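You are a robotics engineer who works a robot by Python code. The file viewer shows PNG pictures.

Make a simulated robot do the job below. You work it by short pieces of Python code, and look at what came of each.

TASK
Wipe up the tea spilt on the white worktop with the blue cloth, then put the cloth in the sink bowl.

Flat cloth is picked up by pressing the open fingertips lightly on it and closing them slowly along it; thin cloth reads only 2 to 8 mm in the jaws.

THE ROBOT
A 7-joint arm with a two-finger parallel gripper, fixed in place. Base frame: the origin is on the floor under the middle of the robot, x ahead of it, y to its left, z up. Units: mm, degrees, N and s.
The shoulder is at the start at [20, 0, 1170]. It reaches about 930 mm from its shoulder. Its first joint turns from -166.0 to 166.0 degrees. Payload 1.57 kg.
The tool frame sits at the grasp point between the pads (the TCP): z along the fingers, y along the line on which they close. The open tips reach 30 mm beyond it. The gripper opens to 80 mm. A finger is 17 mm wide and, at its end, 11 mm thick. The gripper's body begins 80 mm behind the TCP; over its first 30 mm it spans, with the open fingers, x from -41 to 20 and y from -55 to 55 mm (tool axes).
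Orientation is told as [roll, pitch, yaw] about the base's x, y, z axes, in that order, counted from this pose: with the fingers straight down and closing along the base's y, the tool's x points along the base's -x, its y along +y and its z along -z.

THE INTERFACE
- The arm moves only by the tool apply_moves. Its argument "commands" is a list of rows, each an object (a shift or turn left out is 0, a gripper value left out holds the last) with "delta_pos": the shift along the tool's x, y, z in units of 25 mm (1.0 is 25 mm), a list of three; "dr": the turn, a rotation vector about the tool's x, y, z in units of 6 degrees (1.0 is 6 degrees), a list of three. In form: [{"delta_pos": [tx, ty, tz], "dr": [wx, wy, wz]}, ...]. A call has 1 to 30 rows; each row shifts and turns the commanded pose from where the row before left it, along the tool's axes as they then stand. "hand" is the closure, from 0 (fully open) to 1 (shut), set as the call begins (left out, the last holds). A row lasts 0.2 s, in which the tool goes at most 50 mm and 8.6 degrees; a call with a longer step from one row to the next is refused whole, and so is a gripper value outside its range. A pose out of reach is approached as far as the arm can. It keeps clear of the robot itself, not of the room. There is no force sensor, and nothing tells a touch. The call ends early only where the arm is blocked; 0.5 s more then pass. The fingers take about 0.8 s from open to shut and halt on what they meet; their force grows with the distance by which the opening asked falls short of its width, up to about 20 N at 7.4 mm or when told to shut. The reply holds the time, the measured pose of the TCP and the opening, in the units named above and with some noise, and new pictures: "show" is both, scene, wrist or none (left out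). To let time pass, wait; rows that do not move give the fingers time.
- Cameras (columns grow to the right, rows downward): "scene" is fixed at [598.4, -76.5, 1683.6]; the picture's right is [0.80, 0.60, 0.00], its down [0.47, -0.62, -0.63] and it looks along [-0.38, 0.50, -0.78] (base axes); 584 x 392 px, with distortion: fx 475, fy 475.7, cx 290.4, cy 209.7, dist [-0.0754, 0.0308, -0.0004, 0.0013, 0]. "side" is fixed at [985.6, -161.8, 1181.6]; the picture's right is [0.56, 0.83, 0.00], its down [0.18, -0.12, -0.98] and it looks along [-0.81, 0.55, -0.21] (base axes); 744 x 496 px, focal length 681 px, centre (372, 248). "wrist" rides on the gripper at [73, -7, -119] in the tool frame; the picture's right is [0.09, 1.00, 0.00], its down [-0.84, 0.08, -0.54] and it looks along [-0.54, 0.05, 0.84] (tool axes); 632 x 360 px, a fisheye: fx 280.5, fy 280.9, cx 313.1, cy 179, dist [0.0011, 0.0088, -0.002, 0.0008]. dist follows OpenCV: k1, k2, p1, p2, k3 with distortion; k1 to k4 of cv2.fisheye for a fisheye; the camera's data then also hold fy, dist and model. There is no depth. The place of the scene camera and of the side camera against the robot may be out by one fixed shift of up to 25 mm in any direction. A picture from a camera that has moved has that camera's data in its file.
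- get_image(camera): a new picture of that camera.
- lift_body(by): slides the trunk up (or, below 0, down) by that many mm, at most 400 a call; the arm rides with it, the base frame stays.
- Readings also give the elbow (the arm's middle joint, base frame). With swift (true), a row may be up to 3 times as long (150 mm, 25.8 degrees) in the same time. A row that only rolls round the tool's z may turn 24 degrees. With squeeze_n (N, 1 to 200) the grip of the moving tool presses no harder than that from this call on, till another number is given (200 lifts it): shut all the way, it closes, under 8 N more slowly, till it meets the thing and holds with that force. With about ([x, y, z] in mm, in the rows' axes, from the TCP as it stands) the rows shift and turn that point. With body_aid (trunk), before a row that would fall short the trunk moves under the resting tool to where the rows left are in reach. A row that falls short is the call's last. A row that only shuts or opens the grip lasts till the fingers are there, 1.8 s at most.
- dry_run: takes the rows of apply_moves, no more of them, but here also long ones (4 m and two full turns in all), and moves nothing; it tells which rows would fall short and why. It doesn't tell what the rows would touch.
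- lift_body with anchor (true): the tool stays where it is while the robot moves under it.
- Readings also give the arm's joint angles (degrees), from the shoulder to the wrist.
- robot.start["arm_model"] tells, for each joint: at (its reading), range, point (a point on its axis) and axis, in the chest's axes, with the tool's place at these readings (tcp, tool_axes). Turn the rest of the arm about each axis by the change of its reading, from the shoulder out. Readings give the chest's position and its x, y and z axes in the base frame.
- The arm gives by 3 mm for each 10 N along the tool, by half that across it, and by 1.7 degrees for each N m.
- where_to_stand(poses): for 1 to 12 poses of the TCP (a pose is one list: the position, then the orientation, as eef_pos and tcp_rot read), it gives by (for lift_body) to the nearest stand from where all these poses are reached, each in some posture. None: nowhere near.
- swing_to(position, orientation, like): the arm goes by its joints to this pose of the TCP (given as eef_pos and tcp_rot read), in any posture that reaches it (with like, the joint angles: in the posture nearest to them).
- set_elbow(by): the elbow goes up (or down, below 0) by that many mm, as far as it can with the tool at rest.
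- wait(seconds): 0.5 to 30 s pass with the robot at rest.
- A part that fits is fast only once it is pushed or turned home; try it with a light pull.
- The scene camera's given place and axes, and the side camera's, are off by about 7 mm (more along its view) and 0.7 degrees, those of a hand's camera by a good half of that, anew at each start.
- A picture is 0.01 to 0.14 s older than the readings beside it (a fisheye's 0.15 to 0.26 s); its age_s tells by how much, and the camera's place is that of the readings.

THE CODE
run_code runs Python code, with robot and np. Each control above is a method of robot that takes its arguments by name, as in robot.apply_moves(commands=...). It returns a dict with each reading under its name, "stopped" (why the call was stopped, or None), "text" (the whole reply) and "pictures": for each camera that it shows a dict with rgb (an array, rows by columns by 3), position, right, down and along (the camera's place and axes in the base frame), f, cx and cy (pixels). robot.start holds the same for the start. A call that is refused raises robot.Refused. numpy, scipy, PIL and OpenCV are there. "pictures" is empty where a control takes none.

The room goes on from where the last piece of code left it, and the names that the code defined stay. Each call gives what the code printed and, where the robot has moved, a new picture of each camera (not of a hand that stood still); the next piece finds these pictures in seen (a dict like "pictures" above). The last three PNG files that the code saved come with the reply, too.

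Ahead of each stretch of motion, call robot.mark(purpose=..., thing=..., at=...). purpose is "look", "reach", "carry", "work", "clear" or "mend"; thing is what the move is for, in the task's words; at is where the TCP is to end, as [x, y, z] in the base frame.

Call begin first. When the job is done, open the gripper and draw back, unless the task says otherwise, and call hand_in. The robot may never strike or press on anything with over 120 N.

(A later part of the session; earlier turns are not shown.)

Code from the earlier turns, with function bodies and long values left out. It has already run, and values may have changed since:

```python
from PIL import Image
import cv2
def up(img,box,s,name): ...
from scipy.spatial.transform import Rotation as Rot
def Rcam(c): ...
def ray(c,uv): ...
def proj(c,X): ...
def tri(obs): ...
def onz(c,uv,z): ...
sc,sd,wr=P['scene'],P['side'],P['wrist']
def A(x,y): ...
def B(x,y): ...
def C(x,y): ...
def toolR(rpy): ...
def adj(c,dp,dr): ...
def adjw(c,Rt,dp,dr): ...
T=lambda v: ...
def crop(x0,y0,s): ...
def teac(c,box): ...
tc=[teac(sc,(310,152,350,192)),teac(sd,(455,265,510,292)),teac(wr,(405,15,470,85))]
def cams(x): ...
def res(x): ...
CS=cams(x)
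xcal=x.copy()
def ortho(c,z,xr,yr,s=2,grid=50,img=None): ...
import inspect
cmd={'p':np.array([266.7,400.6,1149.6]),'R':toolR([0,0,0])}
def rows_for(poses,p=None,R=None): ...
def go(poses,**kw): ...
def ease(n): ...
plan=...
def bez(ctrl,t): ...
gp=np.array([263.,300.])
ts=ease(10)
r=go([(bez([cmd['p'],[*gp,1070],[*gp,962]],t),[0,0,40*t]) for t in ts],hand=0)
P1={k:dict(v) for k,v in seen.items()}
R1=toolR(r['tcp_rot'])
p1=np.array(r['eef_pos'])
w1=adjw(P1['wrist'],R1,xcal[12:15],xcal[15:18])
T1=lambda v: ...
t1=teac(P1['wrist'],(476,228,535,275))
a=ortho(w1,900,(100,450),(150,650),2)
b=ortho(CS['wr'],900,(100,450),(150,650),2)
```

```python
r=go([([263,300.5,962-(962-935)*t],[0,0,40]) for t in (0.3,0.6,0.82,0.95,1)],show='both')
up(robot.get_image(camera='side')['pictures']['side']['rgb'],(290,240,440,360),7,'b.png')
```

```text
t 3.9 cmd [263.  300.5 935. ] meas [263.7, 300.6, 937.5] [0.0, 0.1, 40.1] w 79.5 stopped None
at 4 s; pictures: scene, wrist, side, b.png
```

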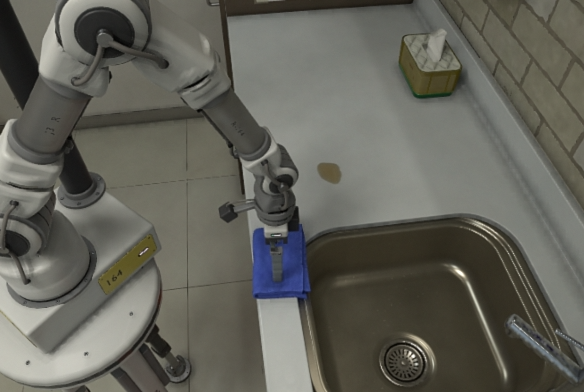

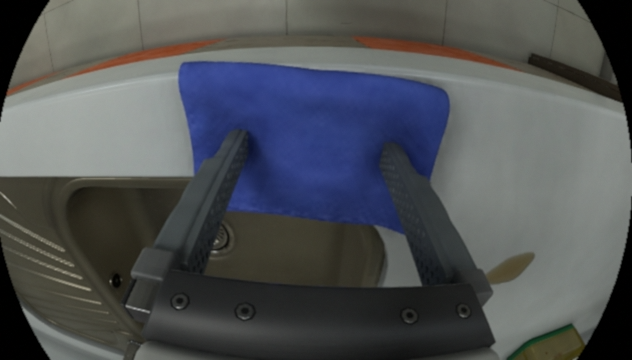

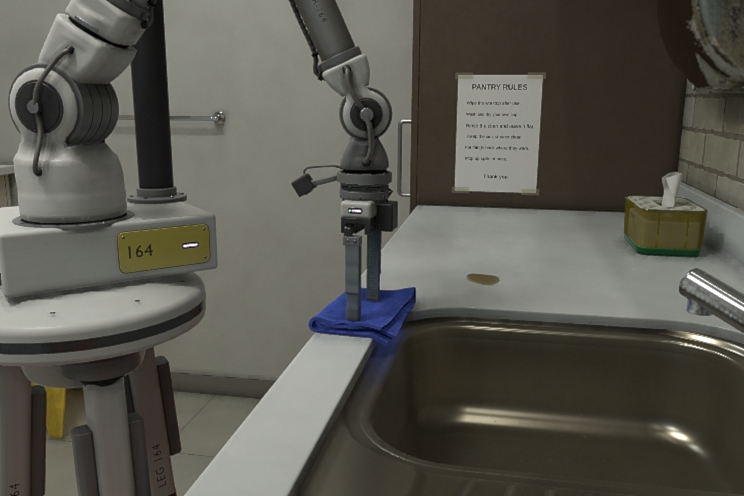

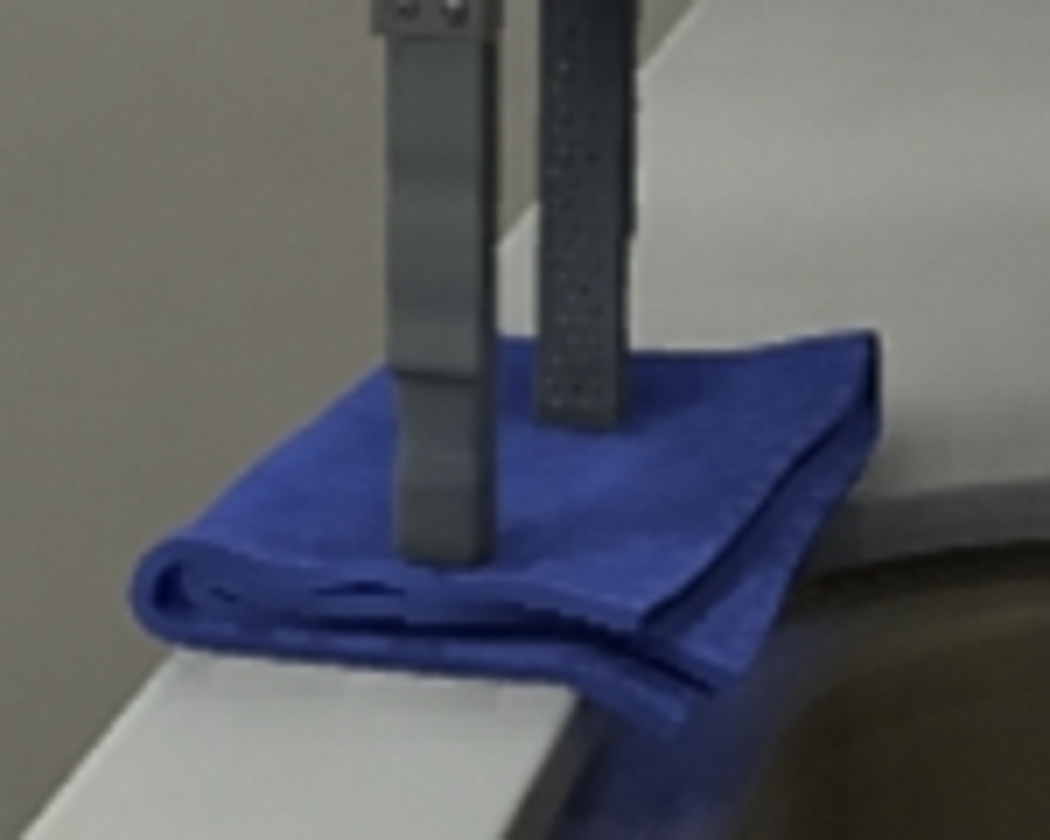

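```python
hold=lambda n=1:[(cmd['p'].copy(),[0,0,40])]*n
r=go(hold(1),hand=1,squeeze_n=7)
r=go(hold(2),hand=1,squeeze_n=200)
up(robot.get_image(camera='side')['pictures']['side']['rgb'],(290,240,440,360),7,'b.png')
up(robot.get_image(camera='scene')['pictures']['scene']['rgb'],(240,210,330,310),8,'c.png')
```

```text
t 9.8 cmd [263.  300.5 935. ] meas [262.6, 300.7, 938.7] [0.2, -0.3, 40.1] w 21.9 stopped None
t 10.7 cmd [263.  300.5 935. ] meas [262.6, 300.5, 938.9] [0.1, -0.4, 40.0] w 16.5 stopped None
at 11 s; pictures: scene, wrist, side, b.png, c.png
```

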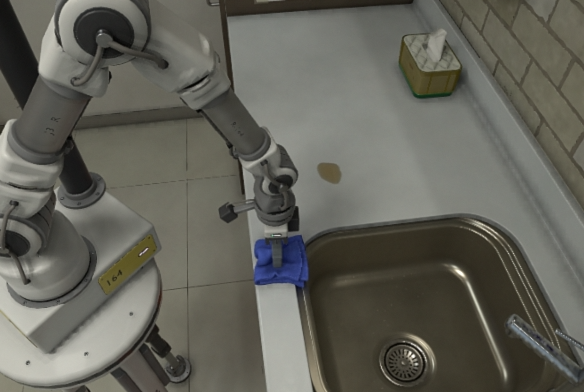

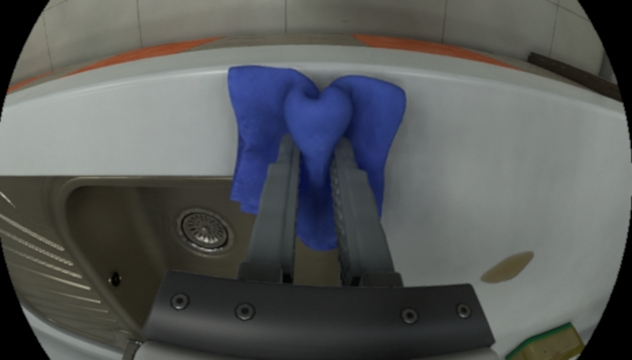

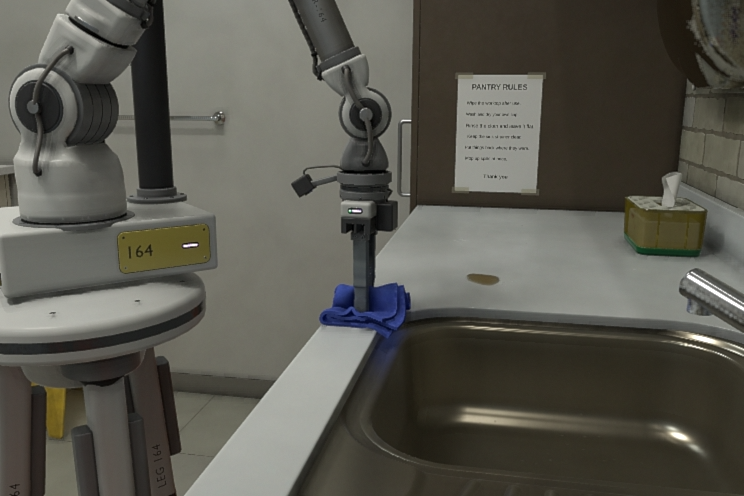

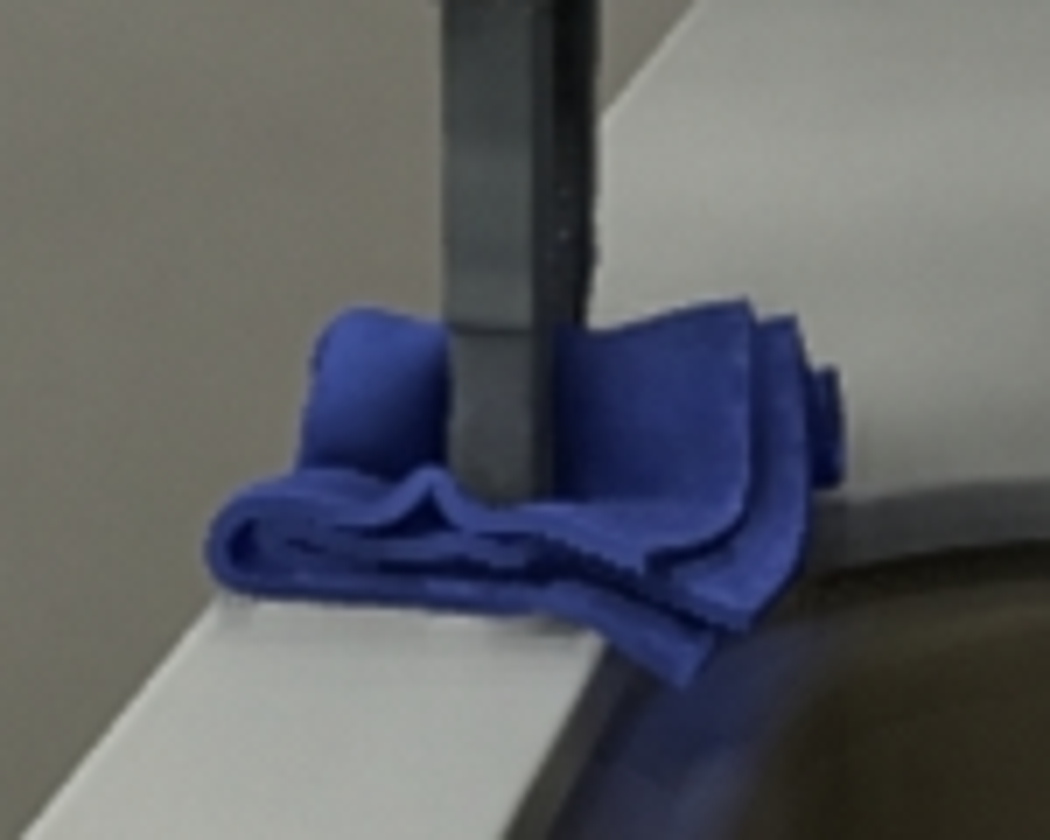

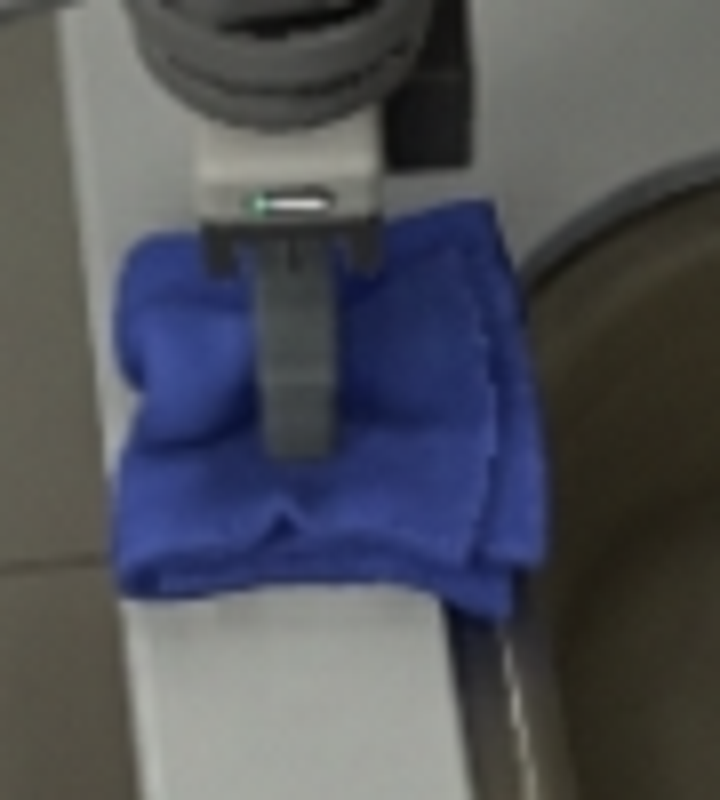

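```python
tea=np.array([210.,564.]);u=np.array([-np.sin(np.radians(40)),np.cos(np.radians(40))]);v=np.array([u[1],-u[0]])
st=tea-78*u;print(st)
robot.mark(purpose='carry',thing='blue cloth',at=[*st.round(0).tolist(),937])
a=cmd['p'].copy()
r=go([(bez([a,[263,300,1010],[258,400,1010],[*st,1000],[*st,975]],t),[0,0,40]) for t in ease(12)])
up(robot.get_image(camera='side')['pictures']['side']['rgb'],(390,200,540,320),7,'b.png')
up(robot.get_image(camera='scene')['pictures']['scene']['rgb'],(280,130,380,240),8,'c.png')
```

```text
[260.13743356 504.24853344]
t 13.2 cmd [260.1 504.2 975. ] meas [259.4, 504.5, 976.5] [-0.1, 0.0, 40.0] w 16.0 stopped None
at 13 s; pictures: scene, wrist, side, b.png, c.png
```

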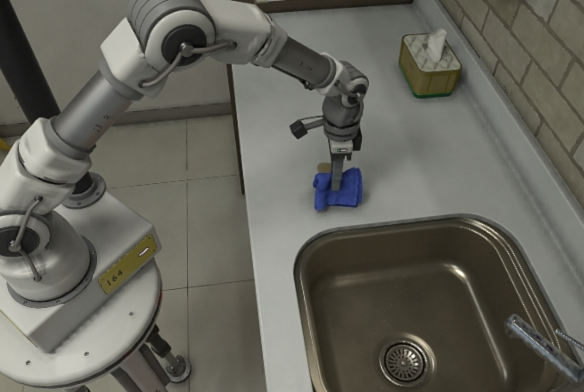

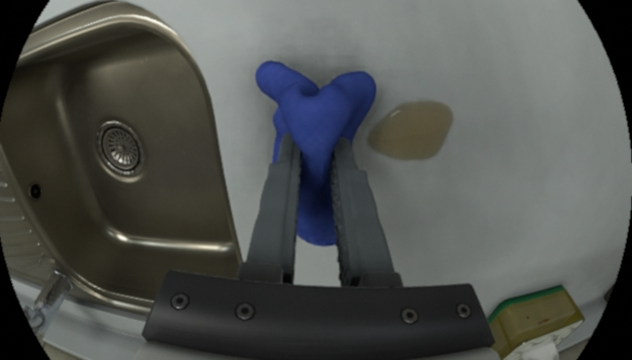

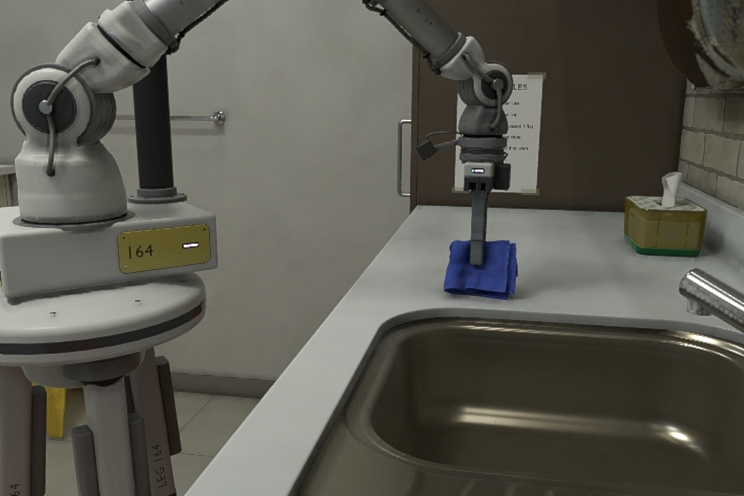

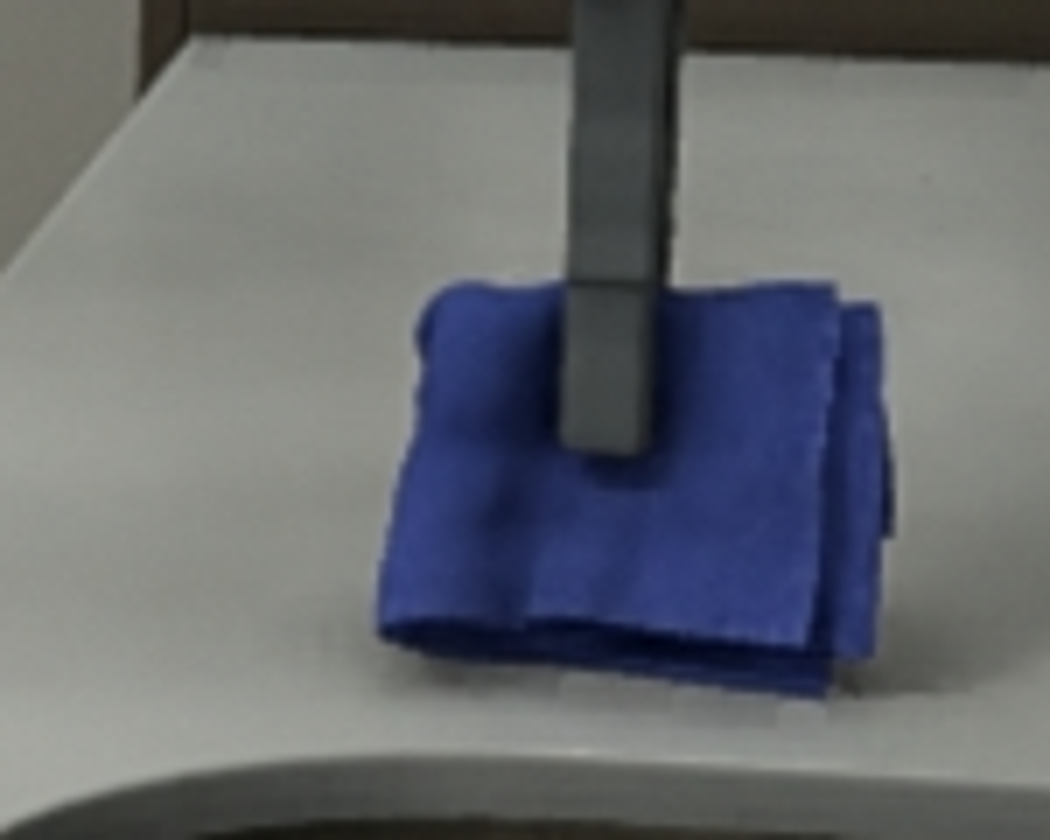

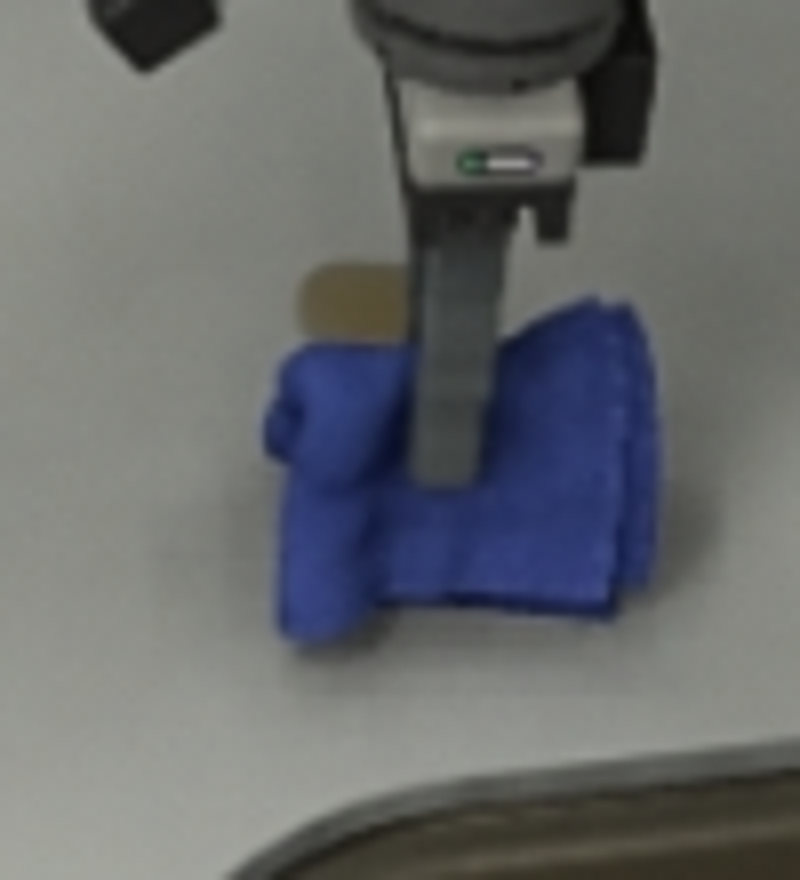

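```python
r=go([([*st,975-(975-939)*t],[0,0,40]) for t in (0.25,0.52,0.76,0.93,1)])
up(robot.get_image(camera='side')['pictures']['side']['rgb'],(390,200,540,320),7,'b.png')
up(robot.get_image(camera='scene')['pictures']['scene']['rgb'],(280,130,380,240),8,'c.png')
```

```text
t 14.6 cmd [260.1 504.2 939. ] meas [260.7, 503.8, 940.8] [-0.1, -0.1, 40.0] w 16.0 stopped None
at 15 s; pictures: scene, wrist, side, b.png, c.png
```

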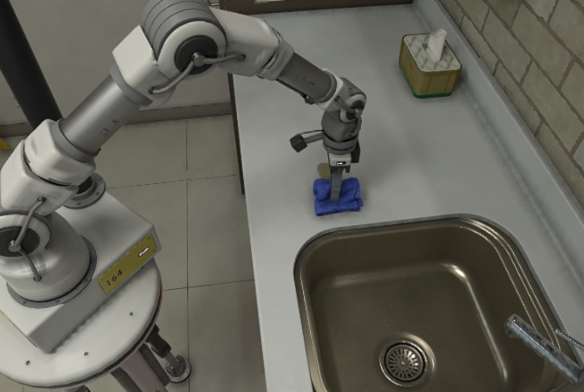

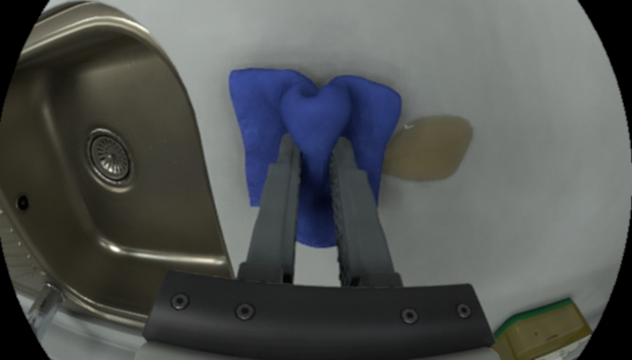

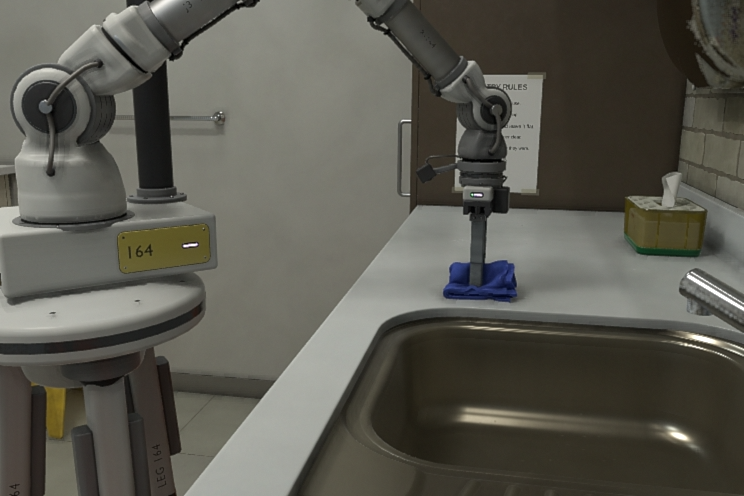

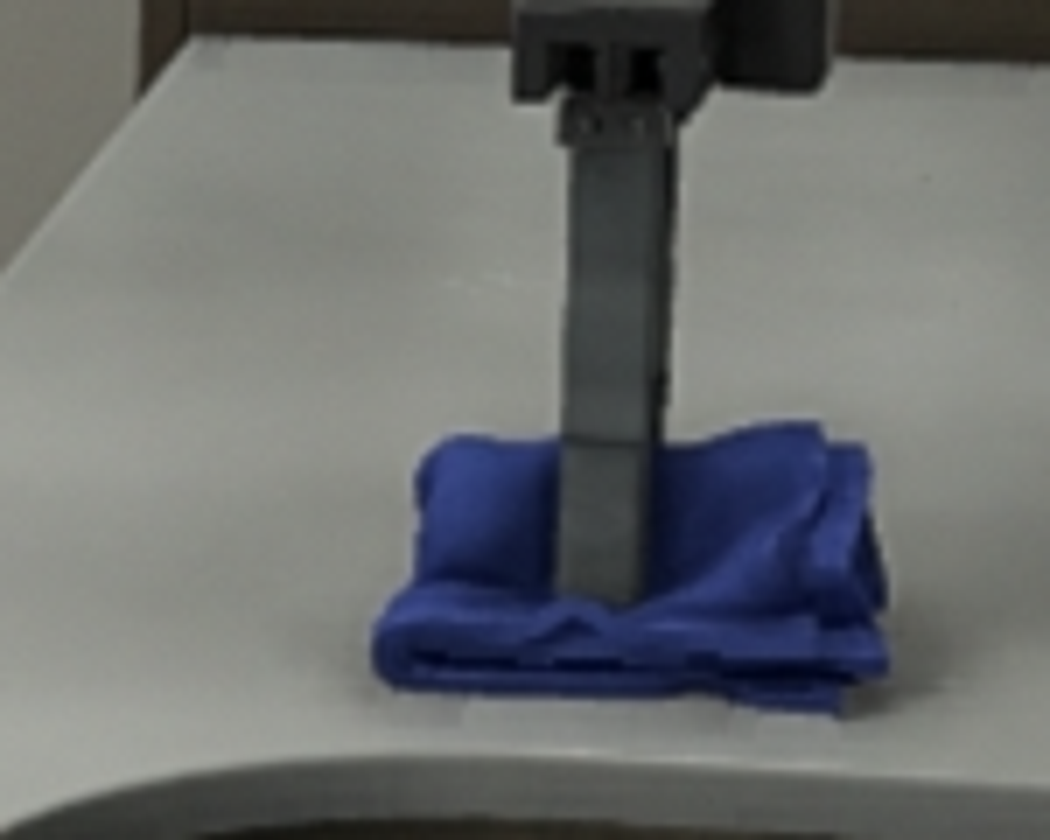

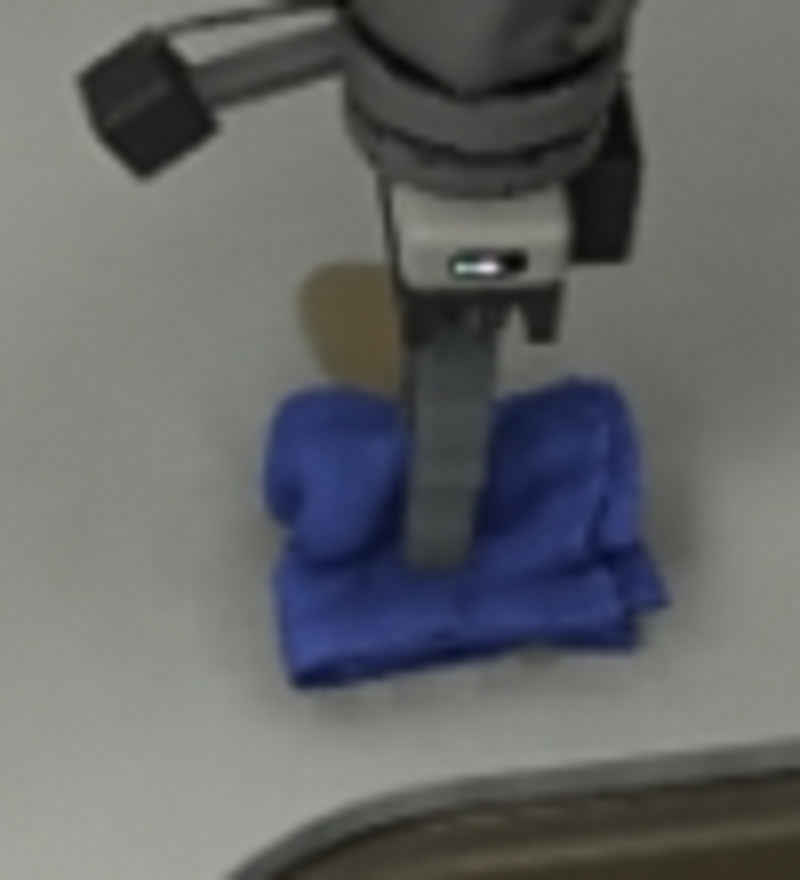

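```python
en=tea+90*u
robot.mark(purpose='work',thing='tea spilt on the worktop',at=[*en.round(0).tolist(),936])
ss=np.r_[-76,-70,np.linspace(-61,76,16),85,90]
r=go([([*(tea+s*u),937 if i==0 else 936],[0,0,40]) for i,s in enumerate(ss)])
up(robot.get_image(camera='side')['pictures']['side']['rgb'],(410,200,560,320),7,'b.png')
up(robot.get_image(camera='scene')['pictures']['scene']['rgb'],(280,110,380,220),8,'c.png')
```

```text
t 19.0 cmd [152.1 632.9 936. ] meas [153.8, 631.9, 941.7] [-0.2, -0.1, 39.9] w 16.0 stopped None
at 19 s; pictures: scene, wrist, side, b.png, c.png
```

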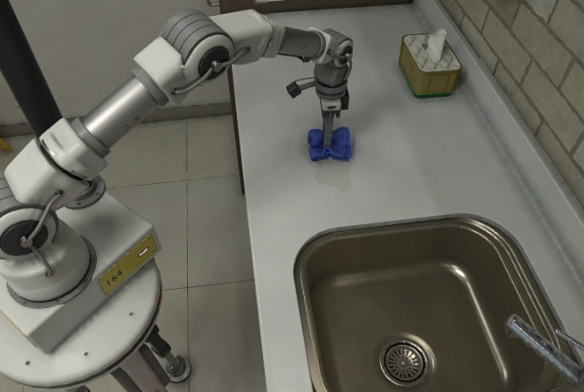

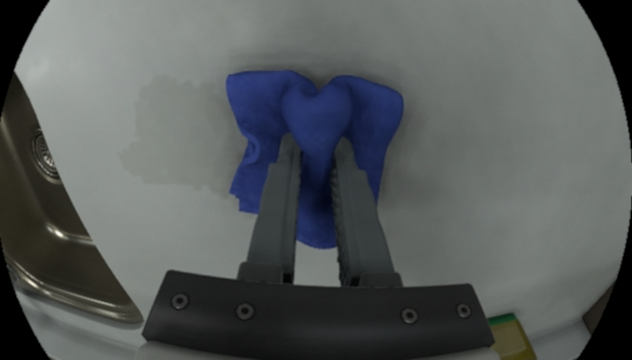

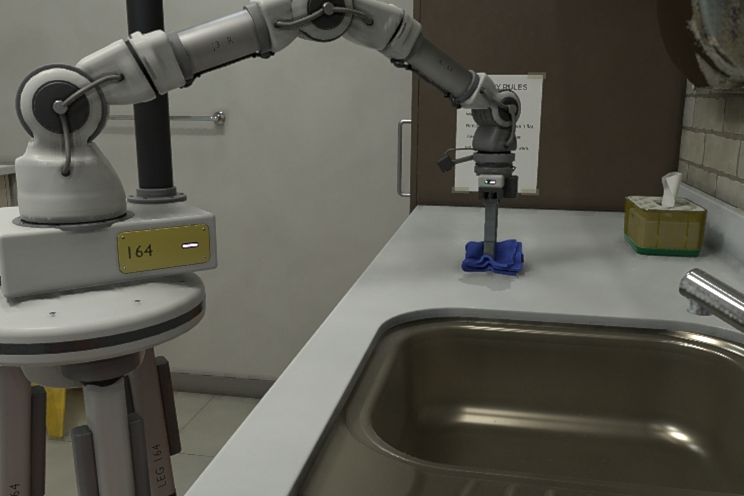

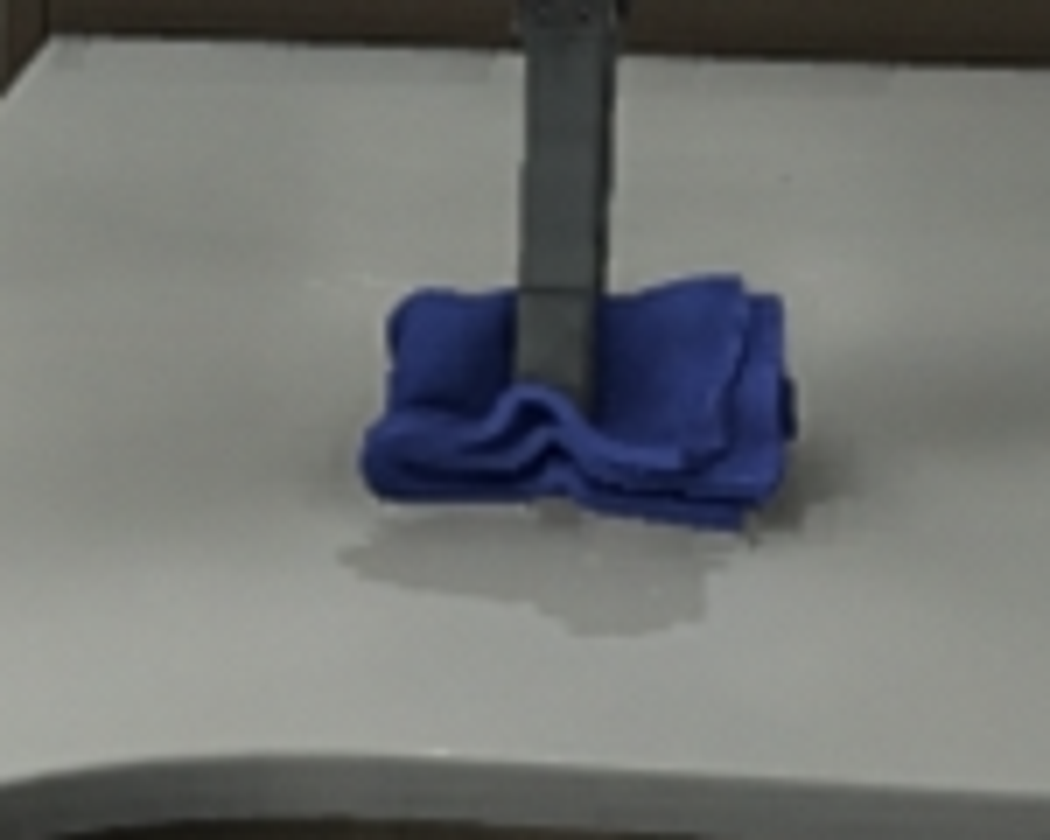

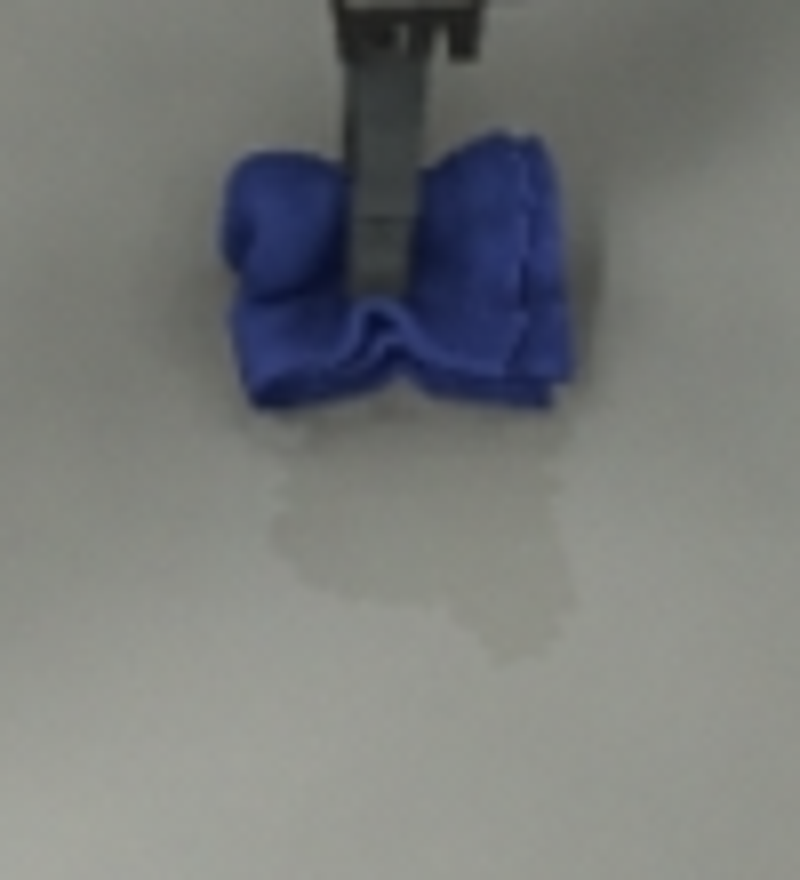

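```python
def avg(cam,n=6):
    ps=[robot.get_image(camera=cam)['pictures'][cam] for _ in range(n)]
    c=dict(ps[-1]);c['rgb']=np.mean([p['rgb'].astype('float32') for p in ps],0).astype('float32');return c
def uvmap(c,img,ur=(-120,200),vr=(-120,120),s=3,z=899):
    us=np.arange(ur[1],ur[0],-1/s);vs=np.arange(vr[0],vr[1],1/s)
    VV,UU=np.meshgrid(vs,us);XY=tea+UU.ravel()[:,None]*u+VV.ravel()[:,None]*v
    q=proj(c,np.c_[XY,np.full(len(XY),z)]).reshape(VV.shape+(2,)).astype('float32')
    return cv2.remap(img.astype('float32'),q[...,0],q[...,1],cv2.INTER_CUBIC)
def show(o,ur=(-120,200),vr=(-120,120),s=3,gain=4):
    m=np.median(o.reshape(-1,3),0);o=np.clip((o-m)*gain+128,0,255).astype('uint8').copy()
    for a in range(int(np.ceil(ur[0]/50))*50,ur[1],50):
        i=int((ur[1]-a)*s);cv2.putText(o,str(a),(2,i),0,.5,(255,0,0))
        for b in range(int(np.ceil(vr[0]/50))*50,vr[1],50):
            j=int((b-vr[0])*s);cv2.drawMarker(o,(j,i),(255,0,0),0,8);cv2.putText(o,str(b),(j,12),0,.5,(255,0,0))
    return o
def maps(r,name='a.png',**k):
    w=avg('wrist');w=adjw(w,toolR(r['tcp_rot']),xcal[12:15],xcal[15:18]);s_=avg('scene')
    a=uvmap(w,w['rgb']);b=uvmap(CS['sc'],s_['rgb'])
    Image.fromarray(np.hstack([show(a,**k),show(b,**k)])).save(name);return w,s_
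w2,s2=maps(r)
```

```text
at 19 s; pictures: a.png
```

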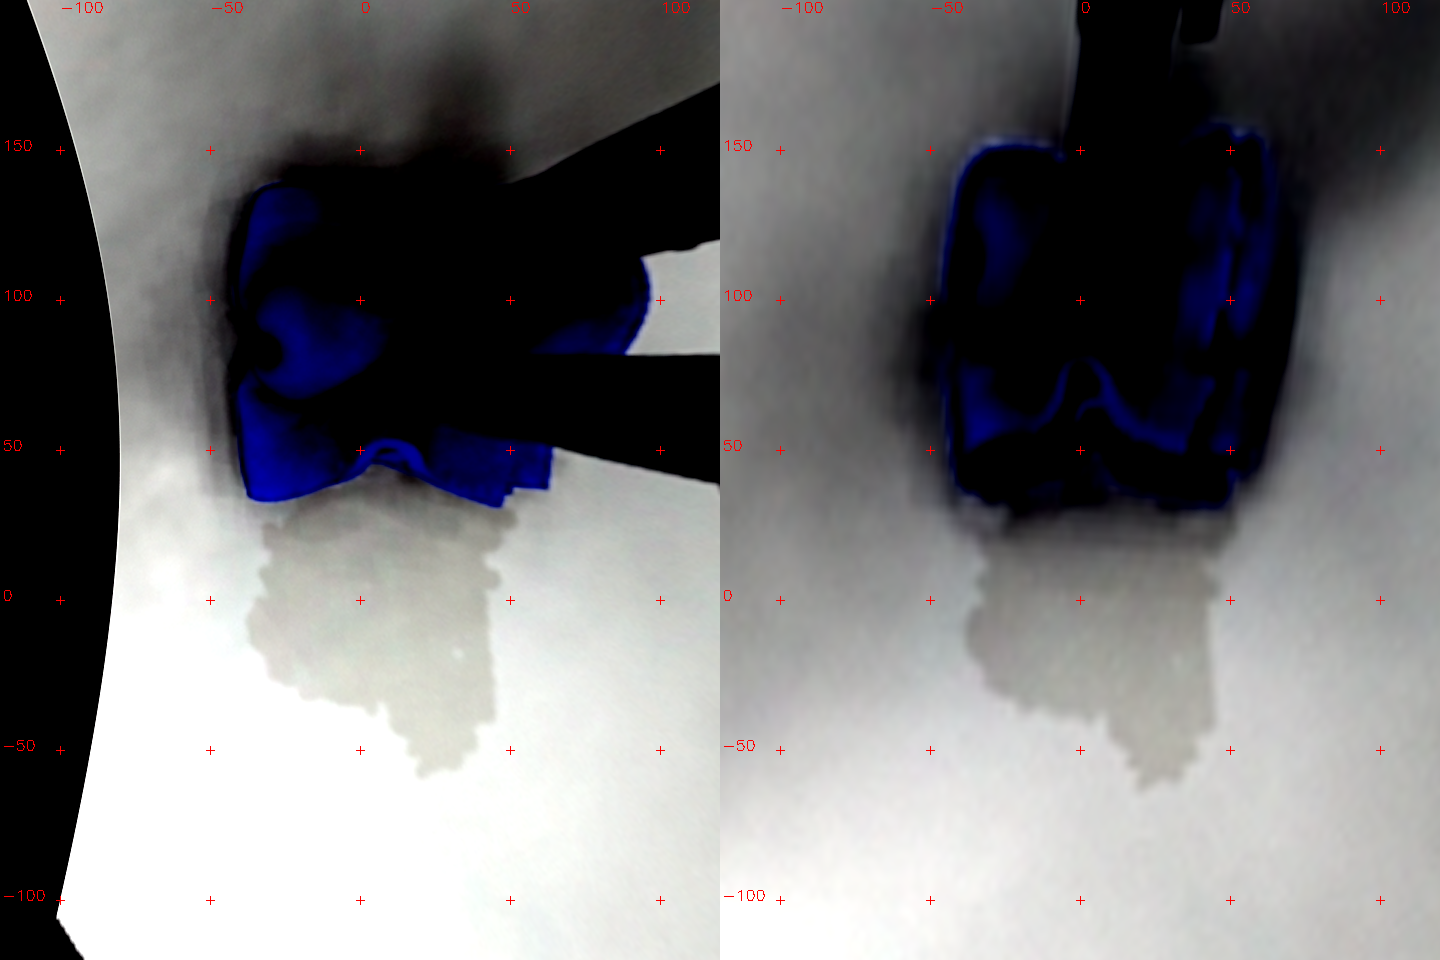

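```python
en=tea-85*u+3*v
robot.mark(purpose='work',thing='tea spilt on the worktop',at=[*en.round(0).tolist(),937])
ss=np.r_[87,80,np.linspace(71,-72,17),-80,-85]
r=go([([*(tea+s*u+min(3,i)*v),936.5],[0,0,40]) for i,s in enumerate(ss)])
w3,s3=maps(r,gain=3)
```

```text
t 23.6 cmd [266.9 500.8 936.5] meas [266.6, 502.6, 941.2] [0.3, -0.2, 40.0] w 16.4 stopped None
at 24 s; pictures: scene, wrist, side, a.png
```

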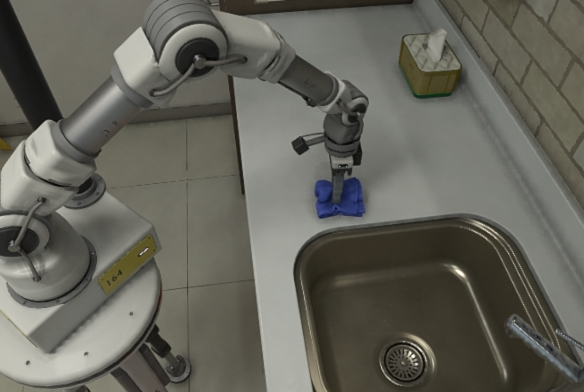

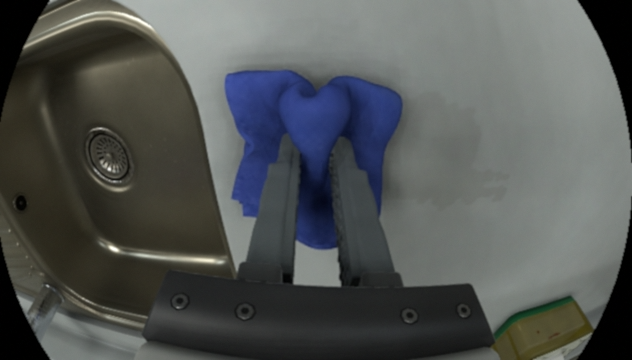

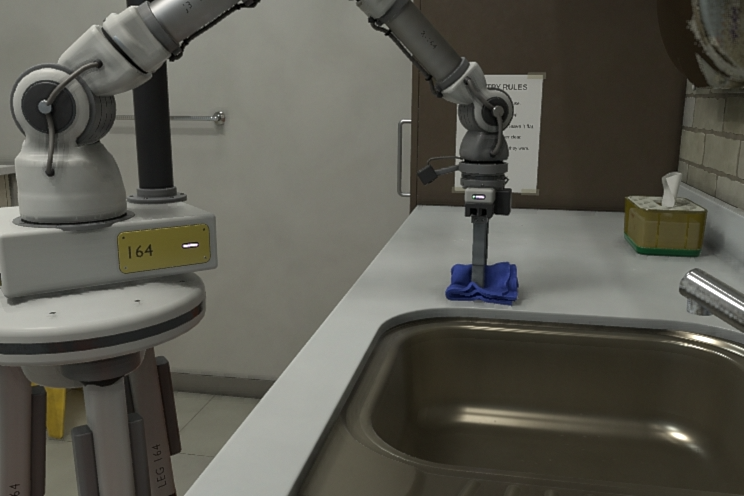

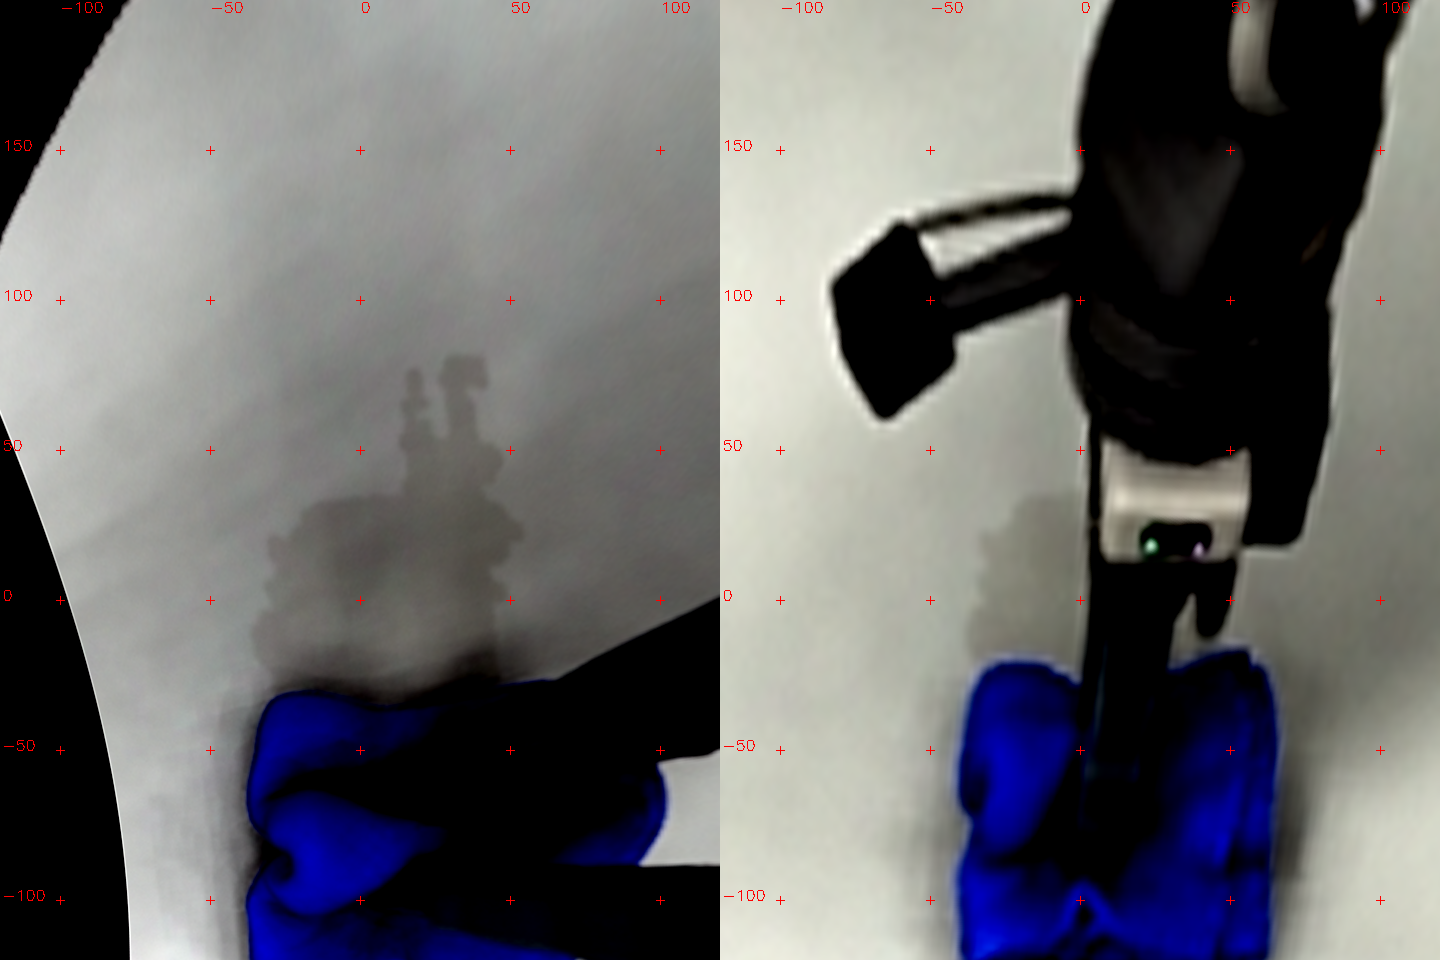

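```python
def samp(c,img,uu,vv):
    VV,UU=np.meshgrid(vv,uu);XY=tea+UU.ravel()[:,None]*u+VV.ravel()[:,None]*v
    q=proj(c,np.c_[XY,np.full(len(XY),899)]).reshape(VV.shape+(2,)).astype('float32')
    return cv2.remap(img.astype('float32'),q[...,0],q[...,1],cv2.INTER_LINEAR)
np.set_printoptions(linewidth=200,suppress=True)
vv=np.arange(-62,-4,4.);uu=np.arange(-14,-2,1.)
print(vv)
for nm,c,img in(('start',CS['sc'],sc['rgb']),('s2',CS['sc'],s2['rgb']),('s3',CS['sc'],s3['rgb']),('w2',w2,w2['rgb']),('w3',w3,w3['rgb'])):
    o=samp(c,img,uu,vv).mean(0);print(nm);print(o.T.round(1))
```

```text
[-62. -58. -54. -50. -46. -42. -38. -34. -30. -26. -22. -18. -14. -10.  -6.]
start
[[132.6 132.5 131.3 130.5 130.9 130.9 132.2 132.4 133.  127.5 109.6 103.3 102.3 102.5 102.4]
 [134.2 134.6 134.2 134.4 134.3 133.7 134.6 133.8 134.5 127.2 105.1  95.9  93.8  92.9  92.2]
 [127.4 127.4 126.7 126.6 127.6 127.4 127.9 128.2 128.5 118.3  89.4  74.3  69.1  66.   63.6]]
s2
[[137.  137.3 137.7 138.1 137.6 137.5 134.1 130.5 131.3 131.9 132.  132.7 133.  133.1 133.3]
 [139.1 139.7 140.5 141.2 140.9 140.7 136.5 131.9 132.2 132.8 133.3 134.2 135.1 135.5 135.5]
 [132.3 132.8 133.8 134.5 134.3 134.3 129.7 124.9 125.1 125.7 125.7 126.8 127.6 128.1 128.2]]
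s3
[[128.7 128.1 127.7 126.9 125.8 124.1 120.2 114.7 112.7 111.4 110.7 109.5 108.  107.3 105.7]
 [130.2 130.2 130.2 129.9 128.6 127.  122.4 115.9 113.5 112.1 111.6 110.9 109.5 108.8 107.4]
 [123.7 123.5 123.6 122.9 122.4 120.8 115.9 109.4 107.1 105.7 105.  104.1 102.7 102.3 100.7]]
w2
[[144.8 144.5 143.7 142.8 142.1 140.9 138.1 134.  132.6 132.3 132.2 132.  131.2 130.1 129.9]
 [150.2 149.7 149.7 149.1 148.4 147.4 144.3 138.3 136.6 136.2 136.6 136.5 136.8 136.3 136. ]
 [146.2 145.9 145.8 145.1 144.9 144.1 140.2 133.3 132.3 131.8 132.2 132.2 131.5 131.2 131. ]]
w3
[[118.1 117.7 117.3 117.  115.2 114.  112.7 108.6 106.5 104.9 105.3 104.  103.8 101.8  99.4]
 [122.9 122.6 122.5 122.3 121.3 120.2 118.9 112.9 110.  108.7 109.1 108.  107.7 106.7 104.2]
 [119.5 119.4 118.9 118.4 117.6 116.7 115.5 109.4 106.7 105.1 105.2 103.7 103.8 102.2  99.9]]
at 24 s; pictures: none, as the robot has not moved
```

```python
w3=adjw(avg('wrist',16),toolR(r['tcp_rot']),xcal[12:15],xcal[15:18]);s3=avg('scene',16)
def tint(c,img):
    o=uvmap(c,img);o=cv2.GaussianBlur(o,(0,0),4);t=np.log(np.maximum(o[...,0],1)/np.maximum(o[...,2],1));return t
ims=[]
for c,img in((w2,w2['rgb']),(w3,w3['rgb']),(CS['sc'],s2['rgb']),(CS['sc'],s3['rgb'])):
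    t=tint(c,img);ref=np.median(t[560:640,130:210]);print(ref,np.median(t[560:640,270:340])-ref,np.median(t[560:640,400:470])-ref)
    ims.append(cv2.applyColorMap(np.clip((t-ref+.02)/.08*255,0,255).astype('uint8'),cv2.COLORMAP_VIRIDIS)[250:850,120:600,::-1])
Image.fromarray(np.vstack([np.hstack(ims[:2]),np.hstack(ims[2:])])).save('a.png')
up(np.clip((w3['rgb']-60)*3,0,255).astype('uint8'),(380,60,560,240),5,'b.png')
```

```text
-0.009981602 0.009995729 0.013817543
-0.0106144715 0.010655419 0.020183073
0.0357548 0.009565711 0.014121179
0.03908747 0.013722017 0.0012899004
at 24 s; pictures: a.png, b.png
```

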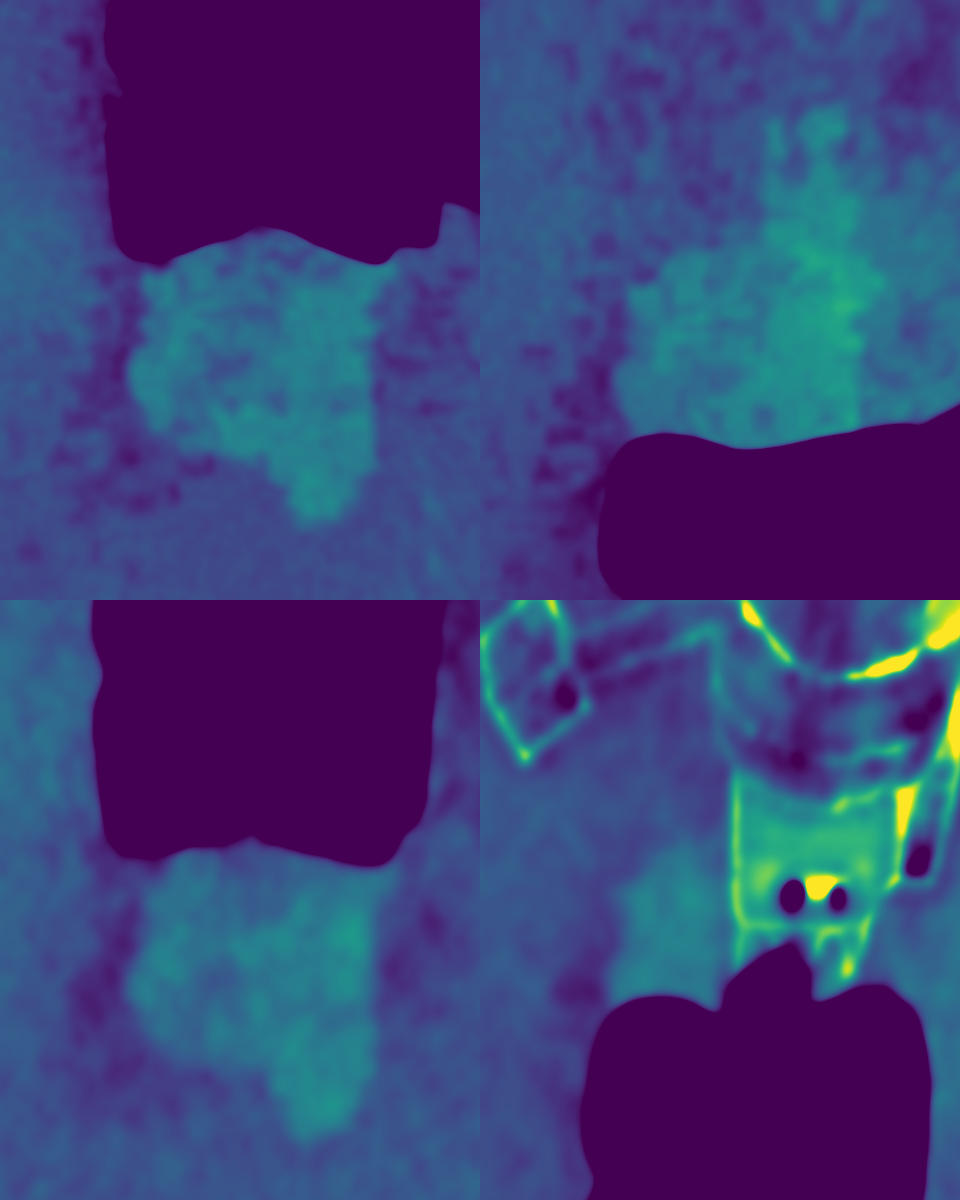

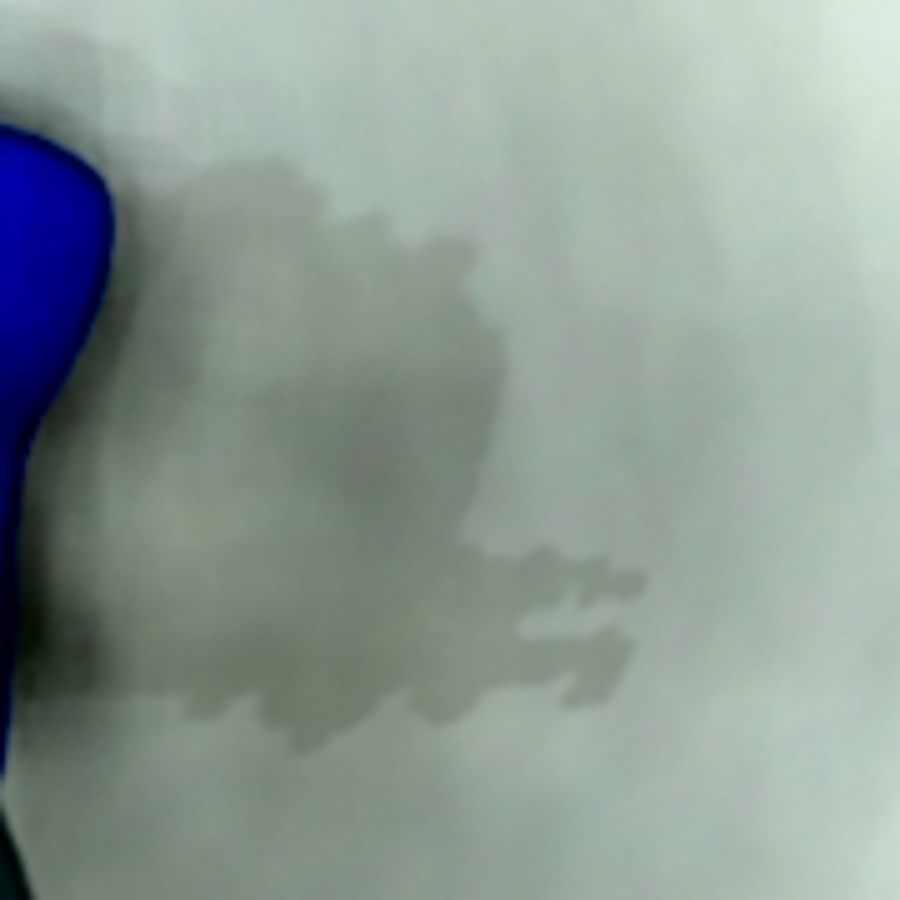

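```python
r=robot.wait(seconds=20)
w4=adjw(avg('wrist',12),toolR(r['tcp_rot']),xcal[12:15],xcal[15:18])
a=np.clip((w3['rgb']-60)*3,0,255).astype('uint8')[60:240,380:560];b=np.clip((w4['rgb']-60)*3,0,255).astype('uint8')[60:240,380:560]
d=np.clip((w4['rgb']-w3['rgb'])*15+128,0,255).astype('uint8')[60:240,380:560]
Image.fromarray(np.hstack([a,b,d])).resize((1620,540),Image.BICUBIC).save('a.png')
```

```text
at 44 s; pictures: scene, wrist, side, a.png
```

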